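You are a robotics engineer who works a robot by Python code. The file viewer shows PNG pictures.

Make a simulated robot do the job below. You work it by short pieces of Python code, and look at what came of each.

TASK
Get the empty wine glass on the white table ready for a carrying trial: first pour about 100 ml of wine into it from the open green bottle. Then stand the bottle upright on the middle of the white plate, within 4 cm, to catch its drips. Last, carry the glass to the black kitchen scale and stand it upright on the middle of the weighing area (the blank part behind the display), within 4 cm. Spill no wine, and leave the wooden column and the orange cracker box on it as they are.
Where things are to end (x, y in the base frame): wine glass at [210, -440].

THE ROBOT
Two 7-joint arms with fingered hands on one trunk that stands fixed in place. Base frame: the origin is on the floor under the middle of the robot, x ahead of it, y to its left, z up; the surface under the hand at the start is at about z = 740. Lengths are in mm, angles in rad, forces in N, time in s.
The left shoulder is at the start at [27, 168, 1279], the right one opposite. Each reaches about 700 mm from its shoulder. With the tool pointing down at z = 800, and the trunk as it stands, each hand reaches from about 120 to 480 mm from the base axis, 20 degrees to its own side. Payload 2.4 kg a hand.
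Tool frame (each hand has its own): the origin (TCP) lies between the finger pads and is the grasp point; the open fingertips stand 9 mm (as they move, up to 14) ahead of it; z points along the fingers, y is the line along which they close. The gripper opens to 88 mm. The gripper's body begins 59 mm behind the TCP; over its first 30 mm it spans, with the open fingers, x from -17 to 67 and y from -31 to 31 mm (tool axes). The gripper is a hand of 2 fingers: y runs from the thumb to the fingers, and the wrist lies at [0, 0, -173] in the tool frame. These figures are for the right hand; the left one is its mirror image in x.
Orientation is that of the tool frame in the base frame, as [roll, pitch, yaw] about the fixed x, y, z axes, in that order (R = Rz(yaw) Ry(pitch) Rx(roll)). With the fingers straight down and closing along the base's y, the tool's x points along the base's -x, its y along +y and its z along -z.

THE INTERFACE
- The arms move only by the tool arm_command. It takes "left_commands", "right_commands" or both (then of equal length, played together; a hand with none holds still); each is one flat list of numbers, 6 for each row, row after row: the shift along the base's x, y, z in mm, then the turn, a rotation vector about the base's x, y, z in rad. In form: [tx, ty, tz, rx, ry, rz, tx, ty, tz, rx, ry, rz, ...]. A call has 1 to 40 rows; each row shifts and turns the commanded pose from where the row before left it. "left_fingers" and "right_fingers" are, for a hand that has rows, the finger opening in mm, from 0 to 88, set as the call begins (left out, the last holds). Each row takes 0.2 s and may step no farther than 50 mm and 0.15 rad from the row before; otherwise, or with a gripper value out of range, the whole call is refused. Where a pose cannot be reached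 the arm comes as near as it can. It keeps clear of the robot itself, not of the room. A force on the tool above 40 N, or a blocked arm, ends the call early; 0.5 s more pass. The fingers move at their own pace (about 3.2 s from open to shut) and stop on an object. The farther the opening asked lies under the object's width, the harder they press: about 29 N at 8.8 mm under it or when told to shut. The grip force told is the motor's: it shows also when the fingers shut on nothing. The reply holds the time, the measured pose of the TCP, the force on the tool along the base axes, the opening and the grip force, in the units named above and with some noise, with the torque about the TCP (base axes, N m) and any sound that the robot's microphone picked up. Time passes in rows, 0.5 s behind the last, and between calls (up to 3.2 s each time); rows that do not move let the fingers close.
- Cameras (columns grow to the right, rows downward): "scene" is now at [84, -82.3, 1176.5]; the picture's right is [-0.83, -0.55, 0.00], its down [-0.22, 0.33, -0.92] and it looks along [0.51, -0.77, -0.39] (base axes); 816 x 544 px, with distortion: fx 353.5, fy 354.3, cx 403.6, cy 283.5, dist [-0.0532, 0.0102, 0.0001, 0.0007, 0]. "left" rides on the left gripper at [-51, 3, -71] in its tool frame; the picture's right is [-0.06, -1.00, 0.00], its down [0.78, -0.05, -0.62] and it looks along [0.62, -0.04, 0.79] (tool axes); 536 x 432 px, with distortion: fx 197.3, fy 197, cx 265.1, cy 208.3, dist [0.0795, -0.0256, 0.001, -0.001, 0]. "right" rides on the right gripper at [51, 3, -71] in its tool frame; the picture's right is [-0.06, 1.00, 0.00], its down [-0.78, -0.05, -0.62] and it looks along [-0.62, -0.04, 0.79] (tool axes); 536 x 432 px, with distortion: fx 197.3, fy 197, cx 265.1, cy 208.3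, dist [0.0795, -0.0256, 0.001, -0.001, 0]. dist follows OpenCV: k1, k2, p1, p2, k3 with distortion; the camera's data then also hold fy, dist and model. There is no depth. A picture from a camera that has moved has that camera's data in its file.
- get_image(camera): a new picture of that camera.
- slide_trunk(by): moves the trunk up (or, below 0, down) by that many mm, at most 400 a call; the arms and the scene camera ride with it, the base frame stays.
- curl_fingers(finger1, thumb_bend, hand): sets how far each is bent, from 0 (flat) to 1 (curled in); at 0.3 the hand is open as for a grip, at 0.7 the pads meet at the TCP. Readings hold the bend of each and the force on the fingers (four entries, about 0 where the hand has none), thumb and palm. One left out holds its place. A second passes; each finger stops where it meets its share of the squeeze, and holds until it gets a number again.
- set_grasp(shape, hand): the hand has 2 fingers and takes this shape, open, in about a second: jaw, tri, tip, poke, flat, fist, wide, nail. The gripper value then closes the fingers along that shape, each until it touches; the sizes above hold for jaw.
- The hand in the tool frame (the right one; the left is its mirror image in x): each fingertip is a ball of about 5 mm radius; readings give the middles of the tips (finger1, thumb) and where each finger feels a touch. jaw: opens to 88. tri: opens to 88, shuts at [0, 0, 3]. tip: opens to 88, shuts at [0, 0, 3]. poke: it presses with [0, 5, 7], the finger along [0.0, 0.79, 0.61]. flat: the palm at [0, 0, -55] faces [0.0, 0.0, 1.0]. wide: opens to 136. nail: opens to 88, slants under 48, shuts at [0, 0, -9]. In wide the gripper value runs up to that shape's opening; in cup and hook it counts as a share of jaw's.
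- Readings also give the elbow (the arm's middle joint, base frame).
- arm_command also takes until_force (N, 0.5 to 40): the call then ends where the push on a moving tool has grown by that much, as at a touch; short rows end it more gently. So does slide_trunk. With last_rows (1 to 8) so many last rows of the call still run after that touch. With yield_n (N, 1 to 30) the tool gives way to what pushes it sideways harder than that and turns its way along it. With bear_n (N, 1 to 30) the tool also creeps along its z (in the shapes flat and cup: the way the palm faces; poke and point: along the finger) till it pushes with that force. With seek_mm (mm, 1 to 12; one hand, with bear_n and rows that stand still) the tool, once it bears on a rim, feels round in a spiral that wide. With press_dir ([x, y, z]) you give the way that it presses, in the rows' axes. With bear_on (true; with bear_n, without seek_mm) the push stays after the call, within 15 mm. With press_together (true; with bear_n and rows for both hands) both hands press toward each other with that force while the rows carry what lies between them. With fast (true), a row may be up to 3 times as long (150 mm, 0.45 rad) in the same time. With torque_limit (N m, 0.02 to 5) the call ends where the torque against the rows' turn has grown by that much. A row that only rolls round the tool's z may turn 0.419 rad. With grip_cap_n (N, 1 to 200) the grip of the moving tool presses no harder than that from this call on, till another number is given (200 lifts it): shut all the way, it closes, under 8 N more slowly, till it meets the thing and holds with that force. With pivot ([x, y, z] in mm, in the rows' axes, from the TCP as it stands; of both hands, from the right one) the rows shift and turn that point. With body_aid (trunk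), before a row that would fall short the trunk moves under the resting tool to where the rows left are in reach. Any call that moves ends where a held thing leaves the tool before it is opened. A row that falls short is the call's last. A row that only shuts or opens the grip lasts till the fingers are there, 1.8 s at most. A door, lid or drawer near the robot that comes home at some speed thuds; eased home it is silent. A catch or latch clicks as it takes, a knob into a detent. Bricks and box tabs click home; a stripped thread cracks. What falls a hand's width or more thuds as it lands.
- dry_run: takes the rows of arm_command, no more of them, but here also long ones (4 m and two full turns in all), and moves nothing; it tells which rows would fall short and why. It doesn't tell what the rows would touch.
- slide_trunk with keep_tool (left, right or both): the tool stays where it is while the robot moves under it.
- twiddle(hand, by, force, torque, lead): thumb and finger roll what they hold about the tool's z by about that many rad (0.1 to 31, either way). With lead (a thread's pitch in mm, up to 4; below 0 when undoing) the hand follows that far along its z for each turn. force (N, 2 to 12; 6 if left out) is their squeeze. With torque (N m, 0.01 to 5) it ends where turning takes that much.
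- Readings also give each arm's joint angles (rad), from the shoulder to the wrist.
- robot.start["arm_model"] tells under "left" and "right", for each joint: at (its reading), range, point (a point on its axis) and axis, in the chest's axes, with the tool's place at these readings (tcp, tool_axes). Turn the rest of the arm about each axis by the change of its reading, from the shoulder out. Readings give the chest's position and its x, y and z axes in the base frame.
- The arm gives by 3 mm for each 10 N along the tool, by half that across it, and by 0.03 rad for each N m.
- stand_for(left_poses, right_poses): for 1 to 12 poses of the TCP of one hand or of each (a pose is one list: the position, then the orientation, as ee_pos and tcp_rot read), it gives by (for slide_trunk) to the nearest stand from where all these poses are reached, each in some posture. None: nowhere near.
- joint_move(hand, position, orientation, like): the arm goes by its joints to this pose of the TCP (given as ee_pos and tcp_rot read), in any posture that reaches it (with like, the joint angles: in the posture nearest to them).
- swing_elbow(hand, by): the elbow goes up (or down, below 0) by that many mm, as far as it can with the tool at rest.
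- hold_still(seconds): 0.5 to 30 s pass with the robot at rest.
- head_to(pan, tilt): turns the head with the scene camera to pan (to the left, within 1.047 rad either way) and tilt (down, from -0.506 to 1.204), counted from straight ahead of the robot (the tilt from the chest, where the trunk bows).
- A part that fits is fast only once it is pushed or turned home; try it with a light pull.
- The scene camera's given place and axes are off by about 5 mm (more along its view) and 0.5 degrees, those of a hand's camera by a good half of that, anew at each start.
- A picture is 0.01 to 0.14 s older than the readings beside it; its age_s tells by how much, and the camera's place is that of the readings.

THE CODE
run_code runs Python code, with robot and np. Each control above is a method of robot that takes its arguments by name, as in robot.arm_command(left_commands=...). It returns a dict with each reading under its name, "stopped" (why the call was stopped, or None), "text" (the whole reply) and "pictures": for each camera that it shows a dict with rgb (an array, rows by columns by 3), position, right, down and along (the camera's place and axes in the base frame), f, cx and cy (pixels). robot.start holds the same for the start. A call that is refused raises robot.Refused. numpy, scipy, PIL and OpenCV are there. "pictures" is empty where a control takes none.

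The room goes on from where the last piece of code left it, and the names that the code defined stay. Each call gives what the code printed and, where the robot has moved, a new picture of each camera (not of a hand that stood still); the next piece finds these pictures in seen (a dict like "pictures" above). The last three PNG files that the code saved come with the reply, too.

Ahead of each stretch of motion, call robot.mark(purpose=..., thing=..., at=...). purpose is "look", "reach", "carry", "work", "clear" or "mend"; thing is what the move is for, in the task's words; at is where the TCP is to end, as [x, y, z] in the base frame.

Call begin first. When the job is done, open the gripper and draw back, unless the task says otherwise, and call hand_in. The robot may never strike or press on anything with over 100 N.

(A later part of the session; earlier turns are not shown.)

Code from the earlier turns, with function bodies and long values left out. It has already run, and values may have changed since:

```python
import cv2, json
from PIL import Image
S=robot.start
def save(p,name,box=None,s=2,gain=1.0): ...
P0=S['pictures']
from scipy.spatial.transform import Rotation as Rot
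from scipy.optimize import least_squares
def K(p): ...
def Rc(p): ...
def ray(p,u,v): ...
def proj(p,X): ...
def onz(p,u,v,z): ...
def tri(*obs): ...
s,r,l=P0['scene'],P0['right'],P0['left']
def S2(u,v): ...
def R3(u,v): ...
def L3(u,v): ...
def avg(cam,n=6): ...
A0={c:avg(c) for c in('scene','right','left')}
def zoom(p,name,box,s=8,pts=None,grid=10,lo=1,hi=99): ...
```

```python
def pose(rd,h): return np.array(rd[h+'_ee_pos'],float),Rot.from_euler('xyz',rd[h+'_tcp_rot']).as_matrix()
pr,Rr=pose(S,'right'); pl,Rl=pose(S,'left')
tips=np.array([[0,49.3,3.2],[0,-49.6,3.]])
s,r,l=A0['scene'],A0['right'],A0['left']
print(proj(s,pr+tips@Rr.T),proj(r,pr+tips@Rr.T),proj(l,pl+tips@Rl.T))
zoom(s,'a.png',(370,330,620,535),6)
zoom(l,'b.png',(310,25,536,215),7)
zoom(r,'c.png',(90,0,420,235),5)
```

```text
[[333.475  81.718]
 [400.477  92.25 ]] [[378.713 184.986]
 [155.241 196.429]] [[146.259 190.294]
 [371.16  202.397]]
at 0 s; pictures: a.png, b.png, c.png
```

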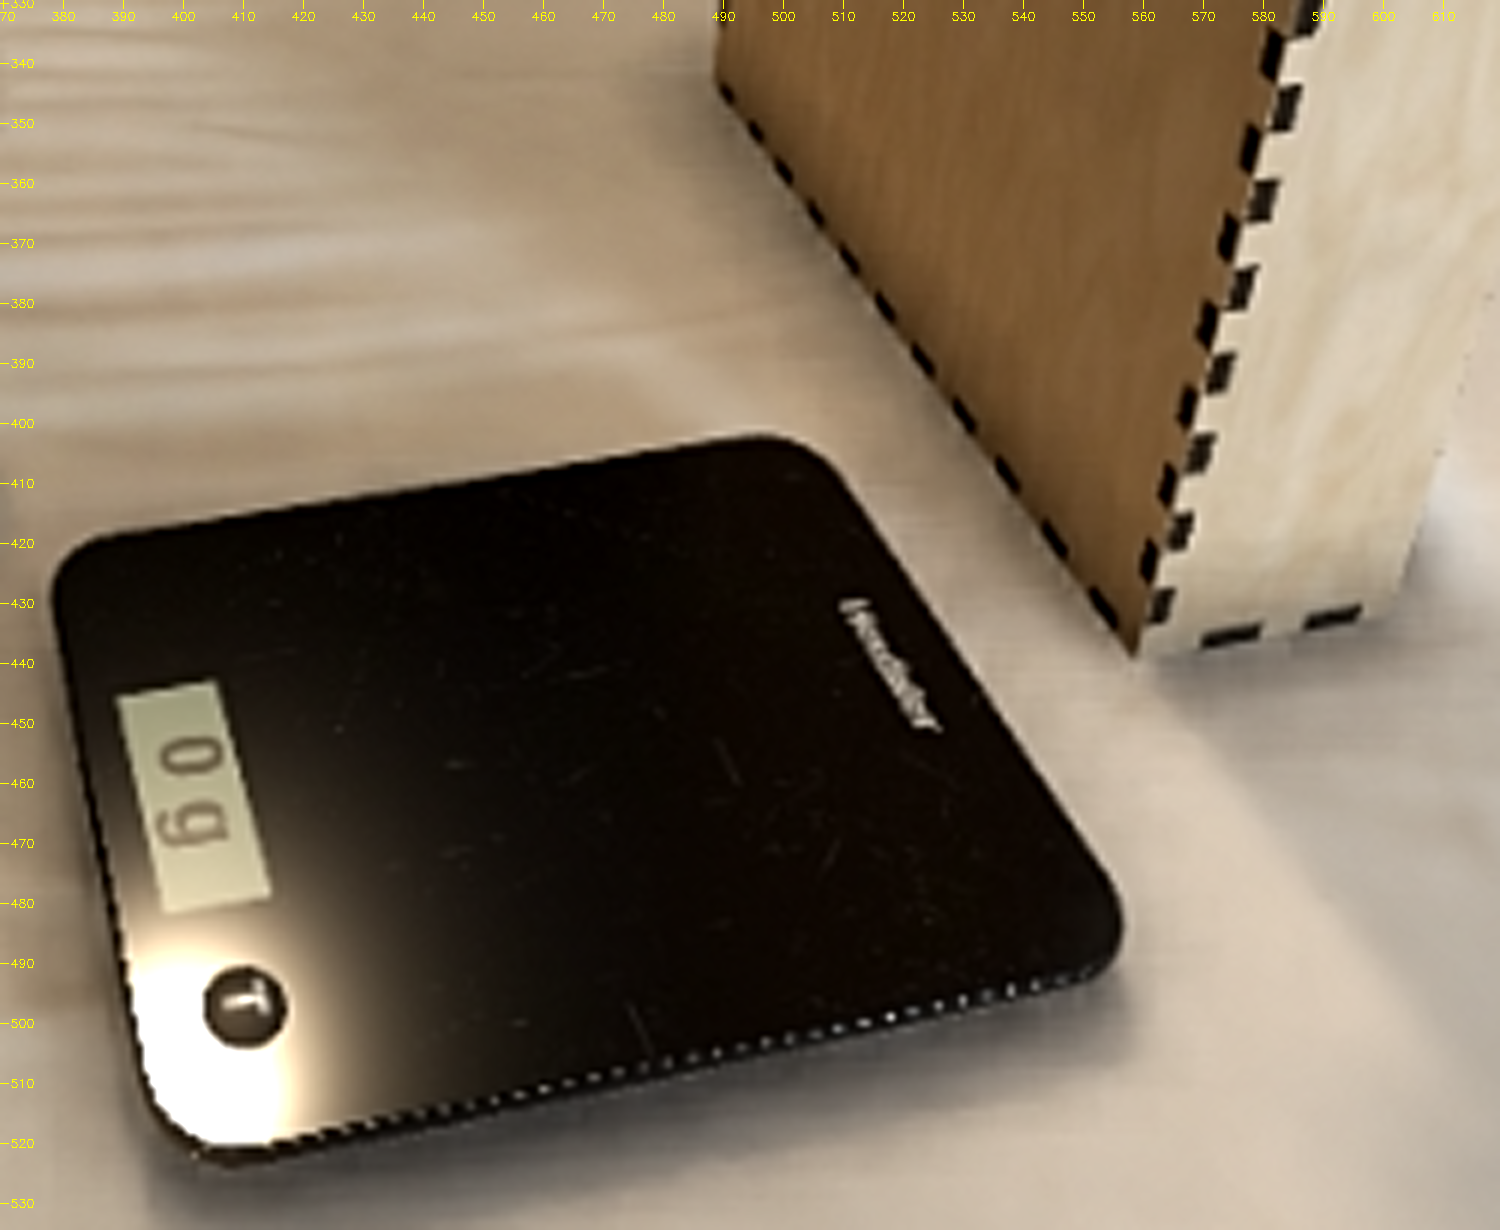

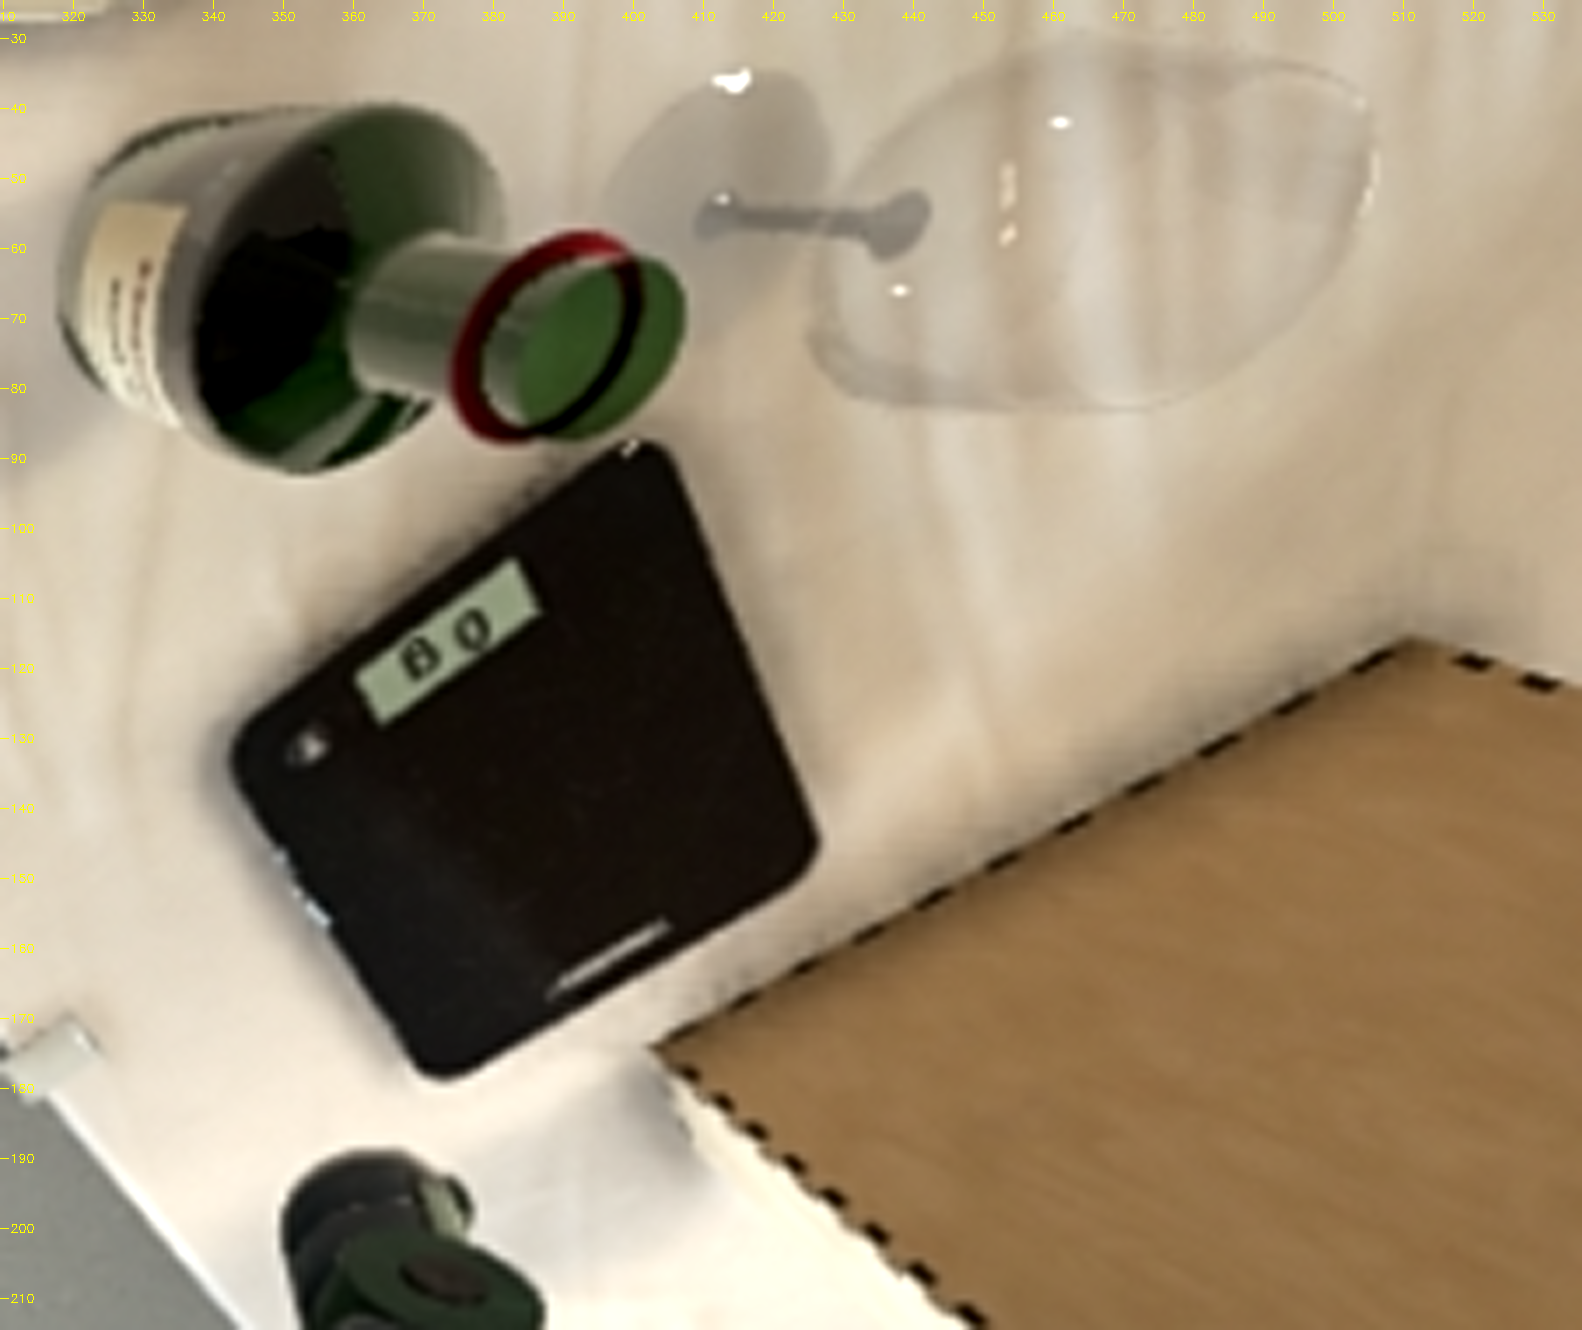

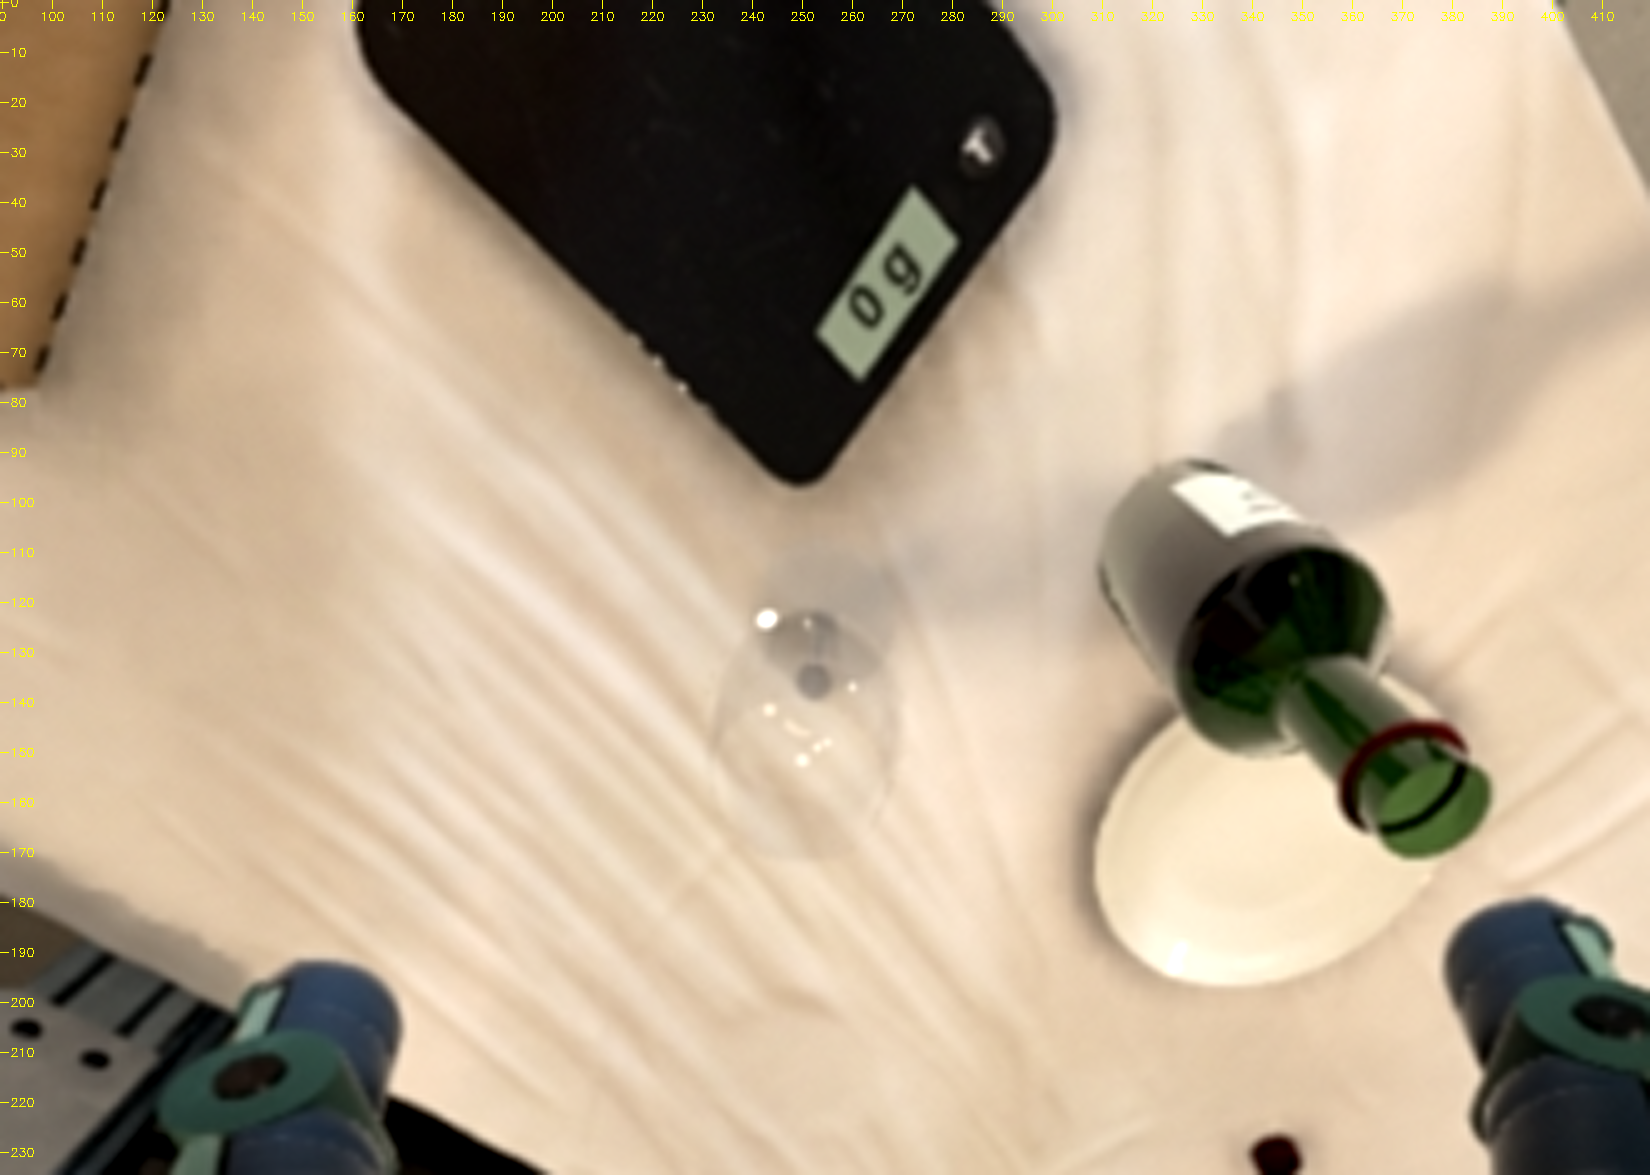

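```python
def Z(box,sc): return lambda x,y:(box[0]+x/sc-.5,box[1]+y/sc-.5)
za=Z((370,330),6); zb=Z((310,25),7); zc=Z((90,0),5); zg=Z((300,285),8); zr=Z((215,85),8); z1=Z((180,270),5)
obs={
'd1':dict(scene=za(115,696),left=zb(516,558),right=zc(860,383)),
'd2':dict(scene=za(217,680),left=zb(543,612),right=zc(815,333)),
'd3':dict(scene=za(273,896),left=zb(382,727),right=zc(913,185)),
'd4':dict(scene=za(165,915),left=zb(354,676),right=zc(961,241)),
'T':dict(scene=za(245,1004),left=zb(309,745),right=zc(981,146)),
'cn':dict(scene=za(1135,660),left=zb(650,1046)),
'cf':dict(scene=za(714,80),left=zb(1410,636),right=zc(39,388)),
'stem':dict(scene=zg(369,666),left=zb(899,224),right=zr(302,411)),
'ring':dict(scene=z1(228,229),left=zb(548,337),right=zr(1245,565)),
'mouth':dict(scene=z1(208,131),left=zb(601,348),right=zr(1295,612)),
'cap':dict(scene=(44,419.7),right=(345,231)),
'lab1':dict(scene=z1(519,806),right=zr(968,179)),
'lab2':dict(scene=z1(576,1096),right=zr(873,101)),
}
known=[('scene',pr+Rr@tips[0],(336.3,80.4),1.2),('scene',pr+Rr@tips[1],(401.9,90.3),1.2),
('right',pr+Rr@tips[0],(392.5,193),3),('right',pr+Rr@tips[1],(156,205),3),
('left',pl+Rl@tips[0],(156,191),3),('left',pl+Rl@tips[1],(363,201.5),3)]
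def corr(p,c):
    q=dict(p); R=Rc(p); U,_,Vt=np.linalg.svd(R); R=U@Vt
    q['position']=np.array(p['position'])+R.T@c[:3]; R2=Rot.from_rotvec(c[3:6]).as_matrix()@R
    q['right'],q['down'],q['along']=R2; return q
cams=['scene','right','left']; names=list(obs)
X0=np.array([tri(*[(A0[c],*uv) for c,uv in obs[n].items()])[0] for n in names])
sig=np.array([[3,3,6,.006,.006,.006],[2,2,4,.004,.004,.004],[2,2,4,.004,.004,.004]])
def res(x):
    C=x[:18].reshape(3,6)*sig; X=x[18:].reshape(-1,3); Q={c:corr(A0[c],C[i]) for i,c in enumerate(cams)}
    e=list(x[:18]); D=dict(zip(names,X))
    for n in names:
        for c,uv in obs[n].items(): e+=list((proj(Q[c],D[n])[0]-uv)/.5)
    for c,P,uv,sg in known: e+=list((proj(Q[c],P)[0]-uv)/sg)
    e+=[(D['cn'][2]-D['cf'][2])/1,(D['cn'][2]-740)/4]+[(D[k][2]-D['d1'][2])/.3 for k in('d2','d3','d4')]
    e+=list((D['ring']-D['mouth'])[:2]/.3)+list((D['lab1']-D['lab2'])[:2]/.3)
    return np.array(e)
so=least_squares(res,np.r_[np.zeros(18),X0.ravel()])
CC=dict(zip(cams,so.x[:18].reshape(3,6)*sig)); print(CC,so.cost)
for n,X in zip(names,so.x[18:].reshape(-1,3)): print(n,X)
print(so.fun[18:])
Q={c:corr(A0[c],CC[c]) for c in cams}
```

```text
{'scene': array([-1.888, -0.36 , -0.81 ,  0.006, -0.   ,  0.001]), 'right': array([-2.317, -3.28 ,  4.399,  0.002,  0.002, -0.002]), 'left': array([-0.504,  0.486, -6.065,  0.003, -0.002, -0.001])} 11.388009095962442
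d1 [ 308.618 -382.197  758.328]
d2 [ 290.714 -400.199  758.3  ]
d3 [ 247.524 -356.704  758.334]
d4 [ 264.995 -339.05   758.367]
T [ 238.455 -330.415  760.088]
cn [ 102.771 -547.967  740.523]
cf [ 295.873 -748.14   740.745]
stem [ 408.231 -408.648  838.414]
ring [ 387.911 -231.87  1017.3  ]
mouth [ 387.852 -231.923 1037.637]
cap [ 813.18  -103.29   748.635]
lab1 [ 353.22  -247.869  876.903]
lab2 [ 353.219 -247.876  781.34 ]
[ 0.228 -0.332 -0.171 -0.369  0.36  -0.206  0.258 -0.533 -0.598  0.016  0.251  0.146  0.501 -0.028 -0.102 -0.356  0.363  0.269 -0.417  0.472  0.155  0.299
 -0.781  0.019  0.143  0.168  0.187  0.707  0.117  0.554 -0.235 -0.074 -0.027  0.645 -0.479  0.504  0.275 -0.365 -0.241 -0.532  0.424  0.351  0.541  0.049
  0.77   0.236  0.302 -0.307 -0.337  0.035 -0.178 -0.179 -0.189  0.204 -0.018  0.033  0.047  0.452  0.259  0.211  0.463  0.643 -0.515 -0.165 -0.633 -0.716
 -0.311 -0.056 -0.302 -0.406 -0.422 -0.356  0.37   0.112 -0.373 -0.687 -0.144 -0.611 -0.407 -0.355  0.591 -0.15  -0.222  0.131 -0.094  0.02   0.128  0.198
  0.175  0.002  0.024]
at 0 s; pictures: none, as the robot has not moved
```

```python
s,r,l=Q['scene'],Q['right'],Q['left']
G=np.array([408.2,-408.6]); B=np.array([387.9,-231.9])
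def sil(p,uv,c):
    o,d=ray(p,*uv); t=(c-o[:2])@d[:2]/(d[:2]@d[:2]); X=o+t*d; return np.array([np.linalg.norm(X[:2]-c),X[2]])
print('glass sil')
for xy in [(147,192),(508,172),(144,290),(531,280),(140,400),(555,400),(138,480),(562,480),(145,540),(556,550),(185,620),(520,620)]: print(xy,sil(s,zg(*xy),G))
print('stem',[sil(s,zg(*xy),G) for xy in[(360,790),(397,790),(369,900),(407,900)]])
print('bottle sil')
for xy in [(124,148),(290,115),(218,515),(360,480),(145,715),(514,640),(200,930),(570,910),(305,1270),(608,1150)]: print(xy,sil(s,z1(*xy),B))
def fitc(ob,x0,fixz=None):
    def f(x):
        z=x[2] if fixz is None else fixz
        return [np.linalg.norm(onz(p,*uv,z)[:2]-x[:2])-x[3] for p,uv in ob]+[1e-4*(x[2]-x0[2])]
    so=least_squares(f,x0); return so.x,np.abs(so.fun).max()
pl_ob=[(s,S2(*xy)[1:]) for xy in[(118,1040),(135,980),(200,908),(280,862),(360,841),(410,844),(440,968),(390,1025),(320,1075)]]+[(r,zr(*xy)) for xy in[(880,470),(800,545),(752,690),(790,820),(900,888),(1000,897),(1150,857),(1270,755)]]+[(l,L3(*xy)[1:]) for xy in[(836,5),(880,62),(940,83),(1010,62),(1070,8)]]
print('plate',fitc(pl_ob,[580,-180,760,110]))
print('foot',fitc([(s,zg(*xy)) for xy in[(222,1075),(260,990),(340,940),(430,928),(520,950),(578,1035),(250,1140),(500,1150)]],[408,-408,743,38],743))
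rim=[(s,zg(*xy)) for xy in[(147,190),(165,158),(200,135),(470,120),(497,143),(508,172)]]+[(l,zb(*xy)) for xy in[(1280,62),(1340,78),(1372,115),(1379,170),(1350,255),(1290,335),(1220,382)]]+[(r,zr(*xy)) for xy in[(220,690),(290,702),(360,680),(400,640)]]
print('rim',fitc(rim,[408,-408,945,32]))
print('col top',sil(s,S2(1274,167)[1:],np.array([102.8,-548])),sil(s,S2(1027,200)[1:],np.array([295.9,-748])),onz(s,*S2(1207,868)[1:],740))
print('box',[onz(s,*S2(*xy)[1:],1232) for xy in[(1208,163),(1029,194),(1409,175)]])
print('scale',[onz(s,*za(*xy),758.3) for xy in[(42,547),(800,430),(1160,965),(158,1170)]])
print('table edge',[onz(l,*L3(*xy)[1:],740) for xy in[(515,0),(760,305),(1050,660),(1300,960)]],[onz(r,*R3(*xy)[1:],740) for xy in[(1205,0),(1536,655),(973,905),(505,657)]])
```

```text
glass sil
(147, 192) [ 32.49  946.784]
(508, 172) [ 31.439 944.594]
(144, 290) [ 34.843 927.478]
(531, 280) [ 34.669 922.312]
(140, 400) [ 37.7   905.173]
(555, 400) [ 38.095 896.623]
(138, 480) [ 39.688 888.46 ]
(562, 480) [ 38.749 878.935]
(145, 540) [ 39.689 875.29 ]
(556, 550) [ 37.009 863.081]
(185, 620) [ 34.075 855.918]
(520, 620) [ 29.415 847.035]
stem [array([  4.032, 809.267]), array([  3.228, 808.172]), array([  4.118, 781.357]), array([  3.494, 780.127])]
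bottle sil
(124, 148) [  14.152 1037.862]
(290, 115) [  14.541 1037.937]
(218, 515) [ 13.78  955.865]
(360, 480) [ 13.526 954.72 ]
(145, 715) [ 36.053 916.042]
(514, 640) [ 37.73  905.038]
(200, 930) [ 37.952 855.921]
(570, 910) [ 39.079 820.337]
(305, 1270) [ 38.555 737.833]
(608, 1150) [ 37.267 731.194]
plate (array([ 542.414, -161.026,  759.987,  100.562]), np.float64(3.1014868412716083))
foot (array([ 406.878, -406.824,  743.   ,   36.652]), np.float64(0.43590263943372065))
rim (array([ 408.429, -408.499,  945.567,   31.912]), np.float64(1.8221885649349616))
col top [   4.392 1226.95 ] [   2.807 1230.084] [  44.215 -598.862  740.   ]
box [array([ 140.624, -565.676, 1232.   ]), array([ 287.273, -715.481, 1232.   ]), array([  40.925, -656.358, 1232.   ])]
scale [array([ 352.874, -410.804,  758.3  ]), array([ 200.507, -563.798,  758.3  ]), array([  79.068, -445.147,  758.3  ]), array([ 234.685, -292.653,  758.3  ])]
table edge [array([464.243, 130.371, 740.   ]), array([293.488, -41.505, 740.   ]), array([-109.595, -443.69 ,  740.   ]), array([ -923.267, -1246.138,   740.   ])] [array([ 212.443, -114.33 ,  740.   ]), array([784.483, 448.674, 740.   ]), array([1350.455, -118.788,  740.   ]), array([ 717.812, -750.396,  740.   ])]
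at 0 s; pictures: none, as the robot has not moved
```

```python
PL=np.array([542.4,-161.0]); SC=np.array([207.,-440.])
def side(psi,pitch=0,roll=0):
    # tool z horizontal at yaw psi (pitched down), tool x down; roll about tool z
    R0=np.array([[0,0,1],[0,1,0],[-1,0,0.]])
    return Rot.from_euler('z',psi,degrees=True).as_matrix()@Rot.from_euler('y',pitch,degrees=True).as_matrix()@Rot.from_euler('x',roll,degrees=True).as_matrix()@R0
import warnings; warnings.filterwarnings('ignore')
def PE(p,R): return [float(v) for v in np.r_[p,Rot.from_matrix(R).as_euler('xyz')]]
AM=S['arm_model']
def fk(h,q,chest):
    m=AM[h]; R=np.eye(3); t=np.zeros(3); pts=[]
    for i in range(7):
        p=np.array(m['point'][i]);a=np.array(m['axis'][i]);a=a/np.linalg.norm(a)
        pts.append(R@p+t)
        Ri=Rot.from_rotvec(a*(q[i]-m['at'][i])).as_matrix(); t=R@(p-Ri@p)+t; R=R@Ri
    cp,cR=chest
    return cp+cR@(R@np.array(m['tcp'])+t),cR@R@np.array(m['tool_axes']).T,cp+np.array(pts)@cR.T
def chest_of(rd): return np.array(rd['chest position']),np.array(rd['chest axes']).T
print(fk('left',S['left_joint angles'],chest_of(S)))
def bottle_tcp(c,z,psi,d=17): R=side(psi); return np.r_[c,z]+d*R[:,2],R
def pour_tcp(lip,psi,th,d=17,L=181,rn=14):
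    R=side(psi,0,th); return lip-R@np.array([-L,-rn,-d]),R
for psi in(-20,-30,-40):
    lp=[PE(*bottle_tcp(B,857,psi,-70)),PE(*bottle_tcp(B,857,psi)),PE(*pour_tcp(np.r_[G,985],psi,60)),PE(*pour_tcp(np.r_[G,965],psi,95)),PE(*bottle_tcp(PL,862,psi))]
    rp=[PE(*bottle_tcp(G,878,-35,-70)),PE(*bottle_tcp(G,878,-35,10)),PE(*bottle_tcp(SC,897,-50,10)),PE(*bottle_tcp(SC,897,-50,-60))]
    print(psi,np.array(lp)[:,:3].round().tolist(),robot.stand_for(left_poses=lp)['text'])
print(robot.stand_for(right_poses=rp))
```

```text
(array([ 347.421,  -65.826, 1271.464]), array([[-1.   , -0.   ,  0.003],
       [-0.   ,  1.   ,  0.   ],
       [-0.003,  0.   , -1.   ]]), array([[  26.274,  104.105, 1278.701],
       [  26.258,  168.105, 1278.723],
       [ 105.148,  173.126, 1296.948],
       [ 288.697,  158.818, 1348.757],
       [ 325.346,   90.73 , 1382.581],
       [ 346.949,  -65.829, 1444.551],
       [ 347.119,  -65.869, 1389.522]]))
-20 [[322.0, -208.0, 857.0], [404.0, -238.0, 857.0], [480.0, -261.0, 907.0], [485.0, -246.0, 995.0], [558.0, -167.0, 862.0]] by: -300.0
-30 [[327.0, -197.0, 857.0], [403.0, -240.0, 857.0], [505.0, -275.0, 907.0], [512.0, -262.0, 995.0], [557.0, -170.0, 862.0]] by: -400.0
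-40 [[334.0, -187.0, 857.0], [401.0, -243.0, 857.0], [526.0, -294.0, 907.0], [536.0, -282.0, 995.0], [555.0, -172.0, 862.0]] by: -400.0
{'stopped': None, 'text': 'by: -100.0', 'by': -100.0, 'pictures': {}}
at 0 s; pictures: scene
```

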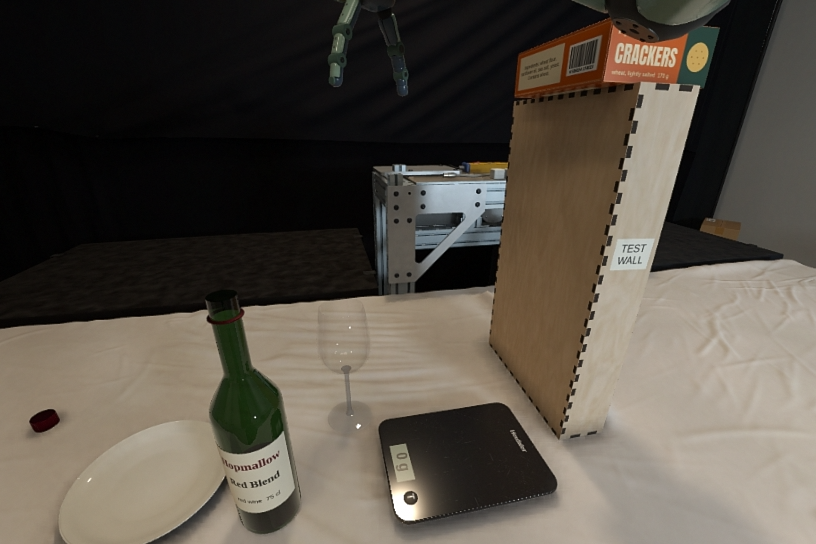

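```python
def ik(h,p,R,q0,chest,w=0.5):
    rg=np.array(AM[h]['range']); q0=np.clip(np.array(q0),rg[:,0]+.031,rg[:,1]-.031)
    def f(q):
        pp,RR,_=fk(h,q,chest); return np.r_[pp-p,300*Rot.from_matrix(RR@R.T).as_rotvec(),w*(q-q0)]
    so=least_squares(f,q0,bounds=(rg[:,0]+.03,rg[:,1]-.03),max_nfev=60); return so.x,np.linalg.norm(so.fun[:6])
def interp(a,b,n):
    rv=Rot.from_matrix(b[1]@a[1].T).as_rotvec()
    return [(a[0]+(b[0]-a[0])*t,Rot.from_rotvec(rv*t).as_matrix()@a[1]) for t in np.linspace(0,1,n+1)[1:]]
def sim(h,way,dz,rd=S):
    ch=chest_of(rd); ch=(ch[0]+[0,0,dz],ch[1]); q=np.array(rd[h+'_joint angles']); cur=fk(h,q,ch)[:2]
    for w_ in way:
        em=0
        for p,R in interp(cur,w_,6): q,e=ik(h,p,R,q,ch); em=max(em,e)
        pts=fk(h,q,ch)[2]; print(w_[0].round(),q.round(2),'err',round(e,1),round(em,1),'elb',pts[3].round(),'wr',pts[5].round()); cur=w_
FL=np.diag([-1,-1,1.])
def flip(pR): return pR[0],pR[1]@FL
for dz,ps in((-250,(-30,-10,-25)),(-200,(-30,0,-25))):
    print('left',dz,ps)
    sim('left',[bottle_tcp(B,857,ps[0],-70),bottle_tcp(B,857,ps[0]),pour_tcp(np.r_[G,985],ps[1],60),pour_tcp(np.r_[G,965],ps[1],95),bottle_tcp(PL,862,ps[2])],dz)
for dz,ps,fl in((-100,(0,0,10),flip),(-100,(0,0,10),lambda x:x)):
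    print('right',dz,ps)
    sim('right',[fl(x) for x in[bottle_tcp(B,857,ps[0],-70),bottle_tcp(B,857,ps[0]),pour_tcp(np.r_[G,985],ps[1],60),pour_tcp(np.r_[G,965],ps[1],95),bottle_tcp(PL,862,ps[2]),bottle_tcp(G,878,-35,-70),bottle_tcp(G,878,-35,10),bottle_tcp(SC,897,-50,10),bottle_tcp(SC,897,-50,-60)]],dz)
for a,b,c in((-30,-10,-25),(-30,0,-25),(-40,-5,-30)):
    lp=[PE(*bottle_tcp(B,857,a,-70)),PE(*bottle_tcp(B,857,a)),PE(*pour_tcp(np.r_[G,985],b,60)),PE(*pour_tcp(np.r_[G,965],b,95)),PE(*bottle_tcp(PL,862,c))]
    print([robot.stand_for(left_poses=[x])['text'] for x in lp])
```

```text
left -250 (-30, -10, -25)
[ 327. -197.  857.] [ 1.97 -0.37 -2.19  1.98 -2.83  1.58  0.82] err 65.1 65.1 elb [ 259.   49. 1102.] wr [ 178. -106.  922.]
[ 403. -240.  857.] [ 1.91 -0.37 -2.2   1.63 -2.83  1.26  0.7 ] err 74.2 74.2 elb [ 264.   49. 1087.] wr [ 249. -145.  929.]
[ 453. -250.  907.] [ 1.77 -0.37 -2.08  1.37 -2.83  1.38 -0.54] err 53.3 60.8 elb [ 268.   48. 1058.] wr [ 284. -175.  943.]
[ 456. -235.  995.] [ 1.85 -0.37 -1.92  1.32 -2.83  1.4  -1.3 ] err 13.4 46.0 elb [ 264.   46. 1079.] wr [ 285. -191. 1001.]
[ 558. -168.  862.] [ 1.81 -0.37 -2.51  1.09 -2.83  0.84  0.83] err 62.0 62.0 elb [ 271.   55. 1059.] wr [ 390. -111.  913.]
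left -200 (-30, 0, -25)
[ 327. -197.  857.] [ 1.87 -0.37 -2.23  1.93 -2.83  1.56  0.8 ] err 94.0 94.0 elb [ 266.   50. 1127.] wr [ 182. -107.  950.]
[ 403. -240.  857.] [ 1.81 -0.37 -2.23  1.58 -2.83  1.24  0.67] err 100.5 100.5 elb [ 268.   50. 1114.] wr [ 253. -143.  954.]
[ 425. -245.  907.] [ 1.65 -0.37 -2.09  1.43 -2.83  1.6  -0.51] err 80.7 82.2 elb [ 270.   48. 1078.] wr [ 258. -172.  957.]
[ 425. -230.  995.] [ 1.76 -0.37 -1.95  1.44 -2.83  1.66 -1.25] err 41.6 73.8 elb [ 268.   46. 1107.] wr [ 255. -187. 1014.]
[ 558. -168.  862.] [ 1.71 -0.37 -2.52  1.03 -2.83  0.83  0.79] err 82.5 82.5 elb [ 273.   55. 1083.] wr [ 390. -108.  932.]
right -100 (0, 0, 10)
[ 318. -232.  857.] [ 1.54  0.22 -2.54  2.1  -2.83  1.98  1.09] err 194.1 194.1 elb [ 292. -211. 1140.] wr [209. -61. 956.]
[ 405. -232.  857.] [ 1.55  0.21 -2.54  1.89 -2.83  1.85  1.05] err 185.1 191.1 elb [ 293. -208. 1144.] wr [263. -60. 943.]
[ 425. -245.  907.] [ 1.73  0.3  -2.54  2.   -2.83  1.76  2.02] err 178.3 184.0 elb [ 290. -232. 1192.] wr [282. -79. 993.]
[ 425. -230.  995.] [ 2.03  0.4  -2.54  2.27 -2.83  1.73  2.56] err 144.5 173.0 elb [ 268. -259. 1264.] wr [ 265.  -95. 1074.]
[ 559. -158.  862.] [ 1.47  0.05 -2.54  0.96 -2.83  0.89  0.76] err 168.8 171.5 elb [ 292. -165. 1123.] wr [443. -66. 948.]
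[ 351. -368.  878.] [ 1.37  0.55 -2.54  1.71 -2.83  1.98  1.21] err 120.5 162.0 elb [ 254. -294. 1102.] wr [ 273. -169.  885.]
[ 416. -414.  878.] [ 1.37  0.55 -2.54  1.28 -2.83  1.55  1.08] err 123.2 124.2 elb [ 254. -295. 1102.] wr [ 358. -232.  883.]
[ 213. -448.  897.] [ 1.15  0.8  -2.54  1.63 -2.83  1.98  1.43] err 136.2 136.2 elb [ 195. -351. 1071.] wr [ 205. -261.  837.]
[ 168. -394.  897.] [ 1.09  0.78 -2.54  1.7  -2.83  1.98  1.49] err 152.2 152.2 elb [ 192. -347. 1060.] wr [ 175. -243.  832.]
right -100 (0, 0, 10)
[ 318. -232.  857.] [ 2.15  2.54 -2.54  2.3  -1.29  0.15  0.54] err 167.6 167.6 elb [-144. -334. 1049.] wr [ 102. -347. 1001.]
[ 405. -232.  857.] [ 2.43  2.54 -2.54  2.19 -1.68  0.36  0.94] err 199.8 199.8 elb [-101. -334. 1006.] wr [ 148. -366. 1012.]
[ 425. -245.  907.] [ 2.54  2.54 -2.54  2.21 -1.86  0.42  2.17] err 173.8 195.2 elb [ -81. -334.  993.] wr [ 166. -363. 1030.]
[ 425. -230.  995.] [ 2.64  2.54 -2.54  2.32 -2.03  0.49  2.97] err 139.6 167.1 elb [ -61. -334.  983.] wr [ 177. -344. 1062.]
[ 559. -158.  862.] [ 2.78  2.54 -2.54  2.09 -1.64  0.74  0.9 ] err 311.1 311.1 elb [ -34. -334.  973.] wr [ 201. -384. 1046.]
[ 351. -368.  878.] [ 2.52  2.54 -2.54  2.   -2.83  0.31  2.1 ] err 159.3 276.7 elb [ -84. -334.  995.] wr [ 158. -400.  991.]
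[ 416. -414.  878.] [ 2.7   2.54 -2.54  1.87 -2.81  0.33  2.01] err 158.0 158.0 elb [ -50. -334.  978.] wr [ 185. -422.  993.]
[ 213. -448.  897.] [ 2.36  2.54 -2.38  1.81 -2.83  0.18  2.23] err 166.1 166.1 elb [-113. -337. 1019.] wr [ 101. -460.  975.]
[ 168. -394.  897.] [ 2.1   2.54 -2.24  2.22 -2.83  0.58  2.46] err 205.5 205.5 elb [-149. -339. 1063.] wr [  92. -404. 1044.]
['by: -300.0', 'by: -300.0', 'by: None', 'by: -300.0', 'by: -400.0']
['by: -300.0', 'by: -300.0', 'by: None', 'by: None', 'by: -400.0']
['by: -300.0', 'by: -300.0', 'by: None', 'by: -200.0', 'by: -400.0']
at 0 s; pictures: scene
```

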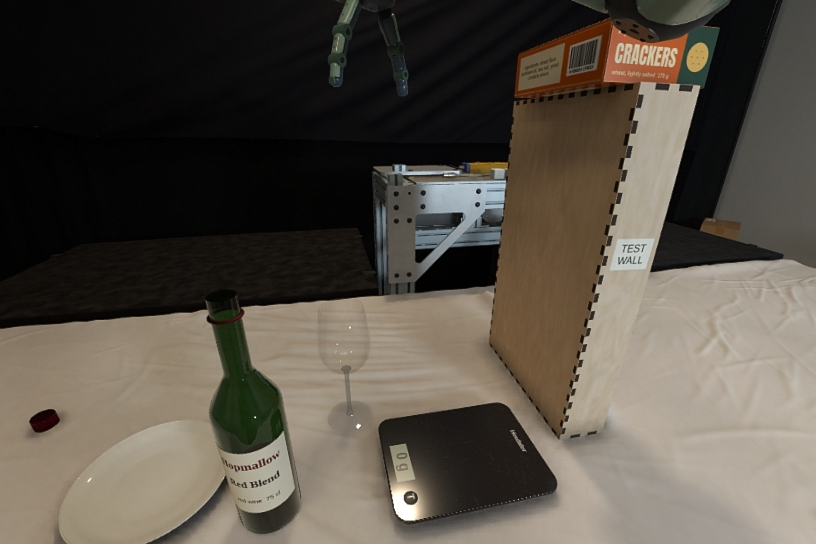

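```python
MD={h:dict(P=np.array(AM[h]['point']),A=np.array(AM[h]['axis'])/np.linalg.norm(AM[h]['axis'],axis=1)[:,None],at=np.array(AM[h]['at']),rg=np.array(AM[h]['range']),tcp=np.array(AM[h]['tcp']),T=Rot.from_matrix(np.array(AM[h]['tool_axes']).T).as_matrix()) for h in AM}
def fkj(h,q,chest):
    m=MD[h]; R=chest[1].copy(); t=chest[0].copy(); pts=np.zeros((7,3)); ax=np.zeros((7,3))
    for i in range(7):
        p=m['P'][i]; pts[i]=R@p+t; ax[i]=R@m['A'][i]
        Ri=cv2.Rodrigues(m['A'][i]*(q[i]-m['at'][i]))[0]; t=R@(p-Ri@p)+t; R=R@Ri
    P=R@m['tcp']+t
    return P,R@m['T'],pts,np.vstack([np.cross(ax,P-pts).T,300*ax.T])
def ik(h,p,R,q0,chest,it=60,lim=True):
    q=np.array(q0,float); rg=MD[h]['rg']
    for i in range(it):
        P,RR,pts,J=fkj(h,q,chest); e=np.r_[p-P,300*cv2.Rodrigues(R@RR.T)[0].ravel()]
        n=np.linalg.norm(e)
        if n<.3: break
        dq=J.T@np.linalg.solve(J@J.T+200*np.eye(6),e); q+=dq*min(1,.5/np.abs(dq).max())
        if lim: q=np.clip(q,rg[:,0]+.03,rg[:,1]-.03)
    return q,n,pts
rng=np.random.default_rng(0)
def allik(h,pR,dz,n=40,show=8):
    ch=chest_of(S); ch=(ch[0]+[0,0,dz],ch[1]); rg=MD[h]['rg']; out=[]
    for i in range(n):
        q,e,pts=ik(h,*pR,rng.uniform(rg[:,0],rg[:,1]),ch)
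        if e<1: out.append((np.min(np.minimum(q-rg[:,0],rg[:,1]-q)),q,pts[3]))
    out.sort(key=lambda x:-x[0])
    for m,q,el in out[:show]: print('   ',round(m,2),q.round(2),el.round())
    return out
for nm,fl in(('cam up',flip),('cam down',lambda x:x)):
  for k,x in [('pre',bottle_tcp(B,857,0,-70)),('pour',pour_tcp(np.r_[G,965],0,90)),('plate',bottle_tcp(PL,862,10)),('glass',bottle_tcp(G,878,-35,10)),('scale',bottle_tcp(SC,897,-50,10))]:
    print(nm,k); allik('right',fl(x),-100,show=5)
```

```text
cam up pre
    0.62 [ 0.11  1.06 -1.23  1.89  1.75  1.19  0.7 ] [  48. -391. 1026.]
    0.57 [ 0.6   1.07 -1.84  1.89  1.9   1.44  0.76] [ 102. -392. 1046.]
    0.57 [-0.53  0.17  0.1   1.89 -0.    0.23  1.77] [ -92. -216.  939.]
    0.56 [ 0.17  1.07 -1.3   1.89 -1.37 -1.22 -2.44] [  55. -392. 1028.]
    0.45 [-0.51  0.05  0.2   1.89 -0.59  0.27  2.29] [ -90. -185.  934.]
cam up pour
    0.42 [ 0.05  0.95 -0.53  2.1   2.31  0.73  1.64] [  54. -379. 1010.]
    0.42 [ 0.91  1.19 -1.61  2.1   2.3   1.1   2.06] [ 123. -408. 1097.]
    0.42 [ 1.31  1.14 -2.08  2.1  -0.8  -1.23 -0.96] [ 151. -403. 1127.]
    0.42 [ 0.48  1.15 -1.11  2.1  -0.86 -0.97 -1.22] [  96. -404. 1065.]
    0.42 [-0.03  0.84 -0.39  2.1  -0.79 -0.64 -1.64] [  40. -362.  989.]
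cam up plate
    0.92 [ 0.81  0.52 -1.42  1.01  1.76  0.68  1.02] [ 204. -279. 1006.]
    0.88 [ 0.83  0.52 -1.46  1.01 -1.36 -0.69 -2.12] [ 206. -279. 1008.]
    0.86 [ 0.74  0.51 -1.26  1.01 -1.48 -0.61 -2.14] [ 195. -276.  996.]
    0.68 [ 0.45  0.28 -0.47  1.01  0.66  0.26  1.36] [ 157. -231.  949.]
    0.68 [ 0.45  0.28 -0.46  1.01  0.63  0.26  1.38] [ 156. -229.  948.]
cam up glass
    0.62 [ 0.9   1.07 -1.83  1.51 -0.63 -1.39 -2.26] [ 139. -392. 1075.]
    0.45 [ 0.66  1.08 -1.48  1.51  2.41  1.31  0.78] [ 117. -393. 1058.]
    0.39 [ 0.09 -0.01  0.58  1.51 -2.17 -0.03 -2.59] [  66. -179.  910.]
    0.38 [ 0.1  -0.02  0.6   1.51  0.57  0.02  0.94] [  68. -177.  910.]
    0.35 [ 0.12 -0.05  0.64  1.51 -0.84  0.03  2.32] [  72. -170.  911.]
cam up scale
    0.42 [-0.73  0.32  0.36  2.    1.79  0.73  0.34] [-130. -261.  977.]
    0.39 [-0.76  1.19 -0.3   2.    2.2   1.6   0.75] [ -32. -416. 1084.]
    0.36 [-0.79  0.51  0.24  2.    1.86  0.93  0.42] [-126. -305. 1001.]
    0.35 [-0.7   1.25 -0.41  2.   -0.91 -1.65 -2.35] [ -18. -421. 1090.]
    0.34 [-0.82  1.11 -0.19  2.    2.14  1.52  0.7 ] [ -50. -407. 1075.]
cam down pre
    0.62 [-0.52  0.5  -0.16  1.89  1.13  0.44 -2.31] [ -76. -293.  960.]
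    0.62 [-0.48  0.64 -0.3   1.89 -1.82 -0.59  0.72] [ -59. -323.  972.]
    0.62 [-0.39  0.81 -0.51  1.89 -1.65 -0.78  0.67] [ -31. -353.  989.]
    0.62 [ 0.12  1.06 -1.25  1.89 -1.39 -1.2   0.7 ] [  50. -391. 1026.]
    0.62 [-0.31  0.89 -0.65  1.89 -1.58 -0.89  0.67] [ -13. -367.  998.]
cam down pour
    0.42 [ 0.54  1.16 -1.17  2.1   2.28  0.99 -1.2 ] [  99. -405. 1069.]
    0.42 [ 0.16  1.03 -0.7   2.1   2.29  0.82 -1.39] [  68. -391. 1030.]
    0.42 [ 0.93  1.19 -1.64  2.1  -0.84 -1.11  2.06] [ 125. -408. 1099.]
    0.42 [ 0.43  1.14 -1.05  2.1  -0.86 -0.95  1.9 ] [  92. -403. 1060.]
    0.42 [ 0.22  1.06 -0.77  2.1  -0.86 -0.85  1.79] [  73. -394. 1037.]
cam down plate
    0.92 [ 0.77  0.52 -1.34  1.01 -1.43 -0.64  1.01] [ 199. -278. 1000.]
    0.86 [ 0.63  0.46 -1.    1.01 -1.69 -0.49  1.  ] [ 181. -267.  979.]
    0.83 [ 0.57  0.42 -0.86  1.01  1.31  0.42 -2.11] [ 173. -260.  970.]
    0.83 [ 0.57  0.42 -0.86  1.01 -1.84 -0.42  1.03] [ 173. -260.  970.]
    0.81 [ 0.55  0.41 -0.8   1.01 -1.9  -0.4   1.05] [ 171. -256.  966.]
cam down glass
    1.01 [ 0.06  0.86 -0.52  1.51 -1.04 -0.98  0.49] [  56. -363.  993.]
    0.78 [ 0.44  1.05 -1.18  1.51 -0.82 -1.23  0.7 ] [  99. -390. 1041.]
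    0.6 [ 0.96  1.06 -1.91  1.51 -0.6  -1.41  0.91] [ 144. -391. 1079.]
    0.5 [ 0.03  0.1   0.44  1.51 -1.6  -0.17  0.12] [  51. -206.  911.]
    0.4 [ 0.08 -0.    0.57  1.51 -2.01 -0.04  0.4 ] [  64. -182.  910.]
cam down scale
    0.3 [-0.85  0.85  0.02  2.   -1.13 -1.28  0.57] [ -93. -372. 1045.]
    0.24 [-0.38  1.37 -0.82  2.   -0.8  -1.77  0.89] [  14. -428. 1103.]
    0.24 [-0.37  1.37 -0.83  2.   -0.8  -1.77  0.9 ] [  15. -428. 1103.]
    0.23 [-0.32  1.38 -0.88  2.   -0.79 -1.78  0.91] [  18. -429. 1104.]
    0.2 [ 0.98 -0.21  2.34  2.    1.07 -1.4   2.78] [ 234. -131. 1007.]
at 0 s; pictures: none, as the robot has not moved
```

```python
def rows_from(cur,path):
    out=[]
    for p,R in path:
        out+=list(p-cur[0])+list(Rot.from_matrix(R@cur[1].T).as_rotvec()); cur=(p,R)
    return [float(v) for v in out]
pre=bottle_tcp(B,857,0,-85)
cur=(pr,Rr)
d=robot.dry_run(right_commands=rows_from(cur,interp(cur,pre,16)+interp(pre,bottle_tcp(B,857,0),3))); print(d)
for x in [pre,bottle_tcp(B,857,0),pour_tcp(np.r_[G,985],0,60),pour_tcp(np.r_[G,965],0,95),bottle_tcp(PL,862,5),bottle_tcp(G,878,-35,10),bottle_tcp(SC,897,-50,10)]: print(robot.stand_for(right_poses=[PE(*x)])['text'])
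o=allik('right',pre,0,n=60,show=20)
ch=chest_of(S); q0=np.array(S['right_joint angles'])
for like in([0.1,0.8,-1.2,1.3,-1.5,-1.2,0.7],[-0.3,0.4,-0.3,1.3,-2,-0.9,0.7]):
    q1,e,_=ik('right',*pre,like,ch); print(q1,e)
    for t in np.linspace(0,1,11):
        P,R,pts,_=fkj('right',q0+(q1-q0)*t,ch); print(P.round(),R[:,2].round(2),pts[3].round(),pts[5].round())
```

```text
{'stopped': None, 'text': 'right hand would fall short: row 9, 10, 11, 12, 13, 14, 15, 16 (row 9: joint 5 at its end (1 is at the shoulder); short by 23.0 mm and 0.087 rad; another posture of the arm reaches the last pose; with body_aid the robot looks for a place from which the rows are in reach)\nright fingertips at the last pose, as now bent (base frame): [[407.0, -181.0, 857.0], [406.0, -279.0, 857.0]]', 'right hand would fall short': 'row 9, 10, 11, 12, 13, 14, 15, 16 (row 9: joint 5 at its end (1 is at the shoulder); short by 23.0 mm and 0.087 rad; another posture of the arm reaches the last pose; with body_aid the robot looks for a place from which the rows are in reach)', 'right fingertips at the last pose, as now bent (base frame)': [[407.0, -181.0, 857.0], [406.0, -279.0, 857.0]], 'pictures': {}}
by: -100.0
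by: -100.0
by: -100.0
by: 0.0
by: -200.0
by: -100.0
by: 0.0
    0.93 [-0.22  0.62 -0.69  1.36  1.14  0.93 -2.08] [ -10. -310. 1050.]
    0.91 [-0.24  0.6  -0.64  1.36  1.09  0.9  -2.06] [ -15. -306. 1048.]
    0.88 [-0.14  0.69 -0.87  1.36  1.29  1.03 -2.12] [   8. -323. 1057.]
    0.86 [-0.29  0.54 -0.53  1.36  0.98  0.84 -2.01] [ -25. -295. 1044.]
    0.84 [-0.31  0.5  -0.46  1.36  0.9   0.8  -1.97] [ -32. -287. 1042.]
    0.72 [-0.28  0.55 -0.55  1.36 -2.14 -0.85  1.12] [ -23. -297. 1045.]
    0.65 [-0.31  0.51 -0.48  1.36 -2.22 -0.81  1.16] [ -30. -289. 1042.]
    0.56 [-0.39  0.16  0.03  1.36  0.06  0.62 -1.46] [ -57. -212. 1024.]
    0.55 [ 0.39  0.79 -1.78  1.36 -1.33 -1.46  1.01] [  96. -340. 1081.]
    0.52 [ 0.42  0.78 -1.82  1.36 -1.31 -1.48  1.02] [ 101. -339. 1082.]
    0.49 [-0.39  0.09  0.12  1.36 -0.13  0.62 -1.33] [ -57. -196. 1021.]
    0.48 [-0.38  0.08  0.14  1.36 -0.17  0.63 -1.3 ] [ -56. -192. 1021.]
    0.48 [ 0.49  0.77 -1.93  1.36 -1.25 -1.53  1.03] [ 111. -337. 1084.]
    0.44 [ 0.53  0.75 -2.01  1.36 -1.2  -1.57  1.05] [ 120. -335. 1086.]
    0.4 [ 0.58  0.74 -2.09  1.36 -1.15 -1.61  1.06] [ 128. -332. 1087.]
    0.36 [-0.36 -0.04  0.3   1.36 -0.48  0.67 -1.11] [ -51. -166. 1018.]
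    0.25 [ 0.7   0.67 -2.32  1.36  2.13  1.71 -2.02] [ 151. -320. 1091.]
    0.25 [-0.31 -0.15  0.47  1.36 -0.76  0.75 -0.94] [ -40. -138. 1017.]
    0.24 [ 0.7   0.67 -2.33  1.36 -1.   -1.72  1.12] [ 152. -319. 1092.]
    0.21 [-0.29 -0.19  0.52  1.36 -0.84  0.78 -0.89] [ -35. -130. 1017.]
[ 0.078  0.777 -1.256  1.361 -1.609 -1.221  0.987] 0.2516620701745126
[ 308. -370. 1221.] [ 0. -0. -1.] [  90. -432. 1286.] [ 308. -369. 1394.]
[ 361. -338. 1174.] [ 0.13  0.14 -0.98] [ 107. -427. 1272.] [ 339. -362. 1344.]
[ 405. -306. 1126.] [ 0.26  0.27 -0.93] [ 121. -421. 1253.] [ 360. -352. 1287.]
[ 437. -277. 1079.] [ 0.39  0.37 -0.84] [ 130. -414. 1231.] [ 370. -342. 1225.]
[ 458. -252. 1035.] [ 0.51  0.45 -0.73] [ 134. -406. 1207.] [ 369. -330. 1162.]
[ 466. -234.  992.] [ 0.63  0.47 -0.61] [ 133. -397. 1181.] [ 356. -316. 1098.]
[ 461. -223.  953.] [ 0.75  0.45 -0.48] [ 127. -387. 1154.] [ 331. -302. 1037.]
[ 442. -218.  919.] [ 0.85  0.39 -0.35] [ 114. -376. 1129.] [ 295. -286.  980.]
[ 409. -219.  890.] [ 0.93  0.29 -0.23] [  96. -365. 1105.] [ 248. -269.  930.]
[ 363. -224.  869.] [ 0.98  0.15 -0.11] [  73. -352. 1085.] [ 193. -251.  888.]
[ 303. -232.  857.] [ 1.  0. -0.] [  45. -338. 1068.] [ 130. -232.  857.]
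[-0.282  0.549 -0.547  1.36  -2.143 -0.849  1.123] 0.036697704026225214
[ 308. -370. 1221.] [ 0. -0. -1.] [  90. -432. 1286.] [ 308. -369. 1394.]
[ 366. -341. 1180.] [ 0.15  0.1  -0.98] [ 112. -425. 1269.] [ 340. -358. 1350.]
[ 414. -310. 1136.] [ 0.29  0.21 -0.93] [ 128. -417. 1245.] [ 363. -345. 1298.]
[ 450. -279. 1092.] [ 0.42  0.31 -0.85] [ 138. -407. 1216.] [ 377. -333. 1239.]
[ 473. -252. 1048.] [ 0.55  0.39 -0.74] [ 139. -396. 1184.] [ 379. -320. 1177.]
[ 482. -231. 1006.] [ 0.66  0.43 -0.61] [ 132. -382. 1150.] [ 368. -306. 1112.]
[ 477. -218.  967.] [ 0.77  0.43 -0.47] [ 115. -368. 1118.] [ 345. -292. 1049.]
[ 457. -212.  931.] [ 0.86  0.38 -0.34] [  90. -352. 1089.] [ 308. -278.  989.]
[ 421. -214.  899.] [ 0.94  0.28 -0.21] [  57. -334. 1066.] [ 259. -263.  935.]
[ 370. -222.  873.] [ 0.98  0.15 -0.1 ] [  19. -316. 1051.] [ 199. -248.  891.]
[ 303. -232.  857.] [ 1.  0. -0.] [ -24. -296. 1045.] [ 130. -232.  857.]
at 0 s; pictures: scene
```

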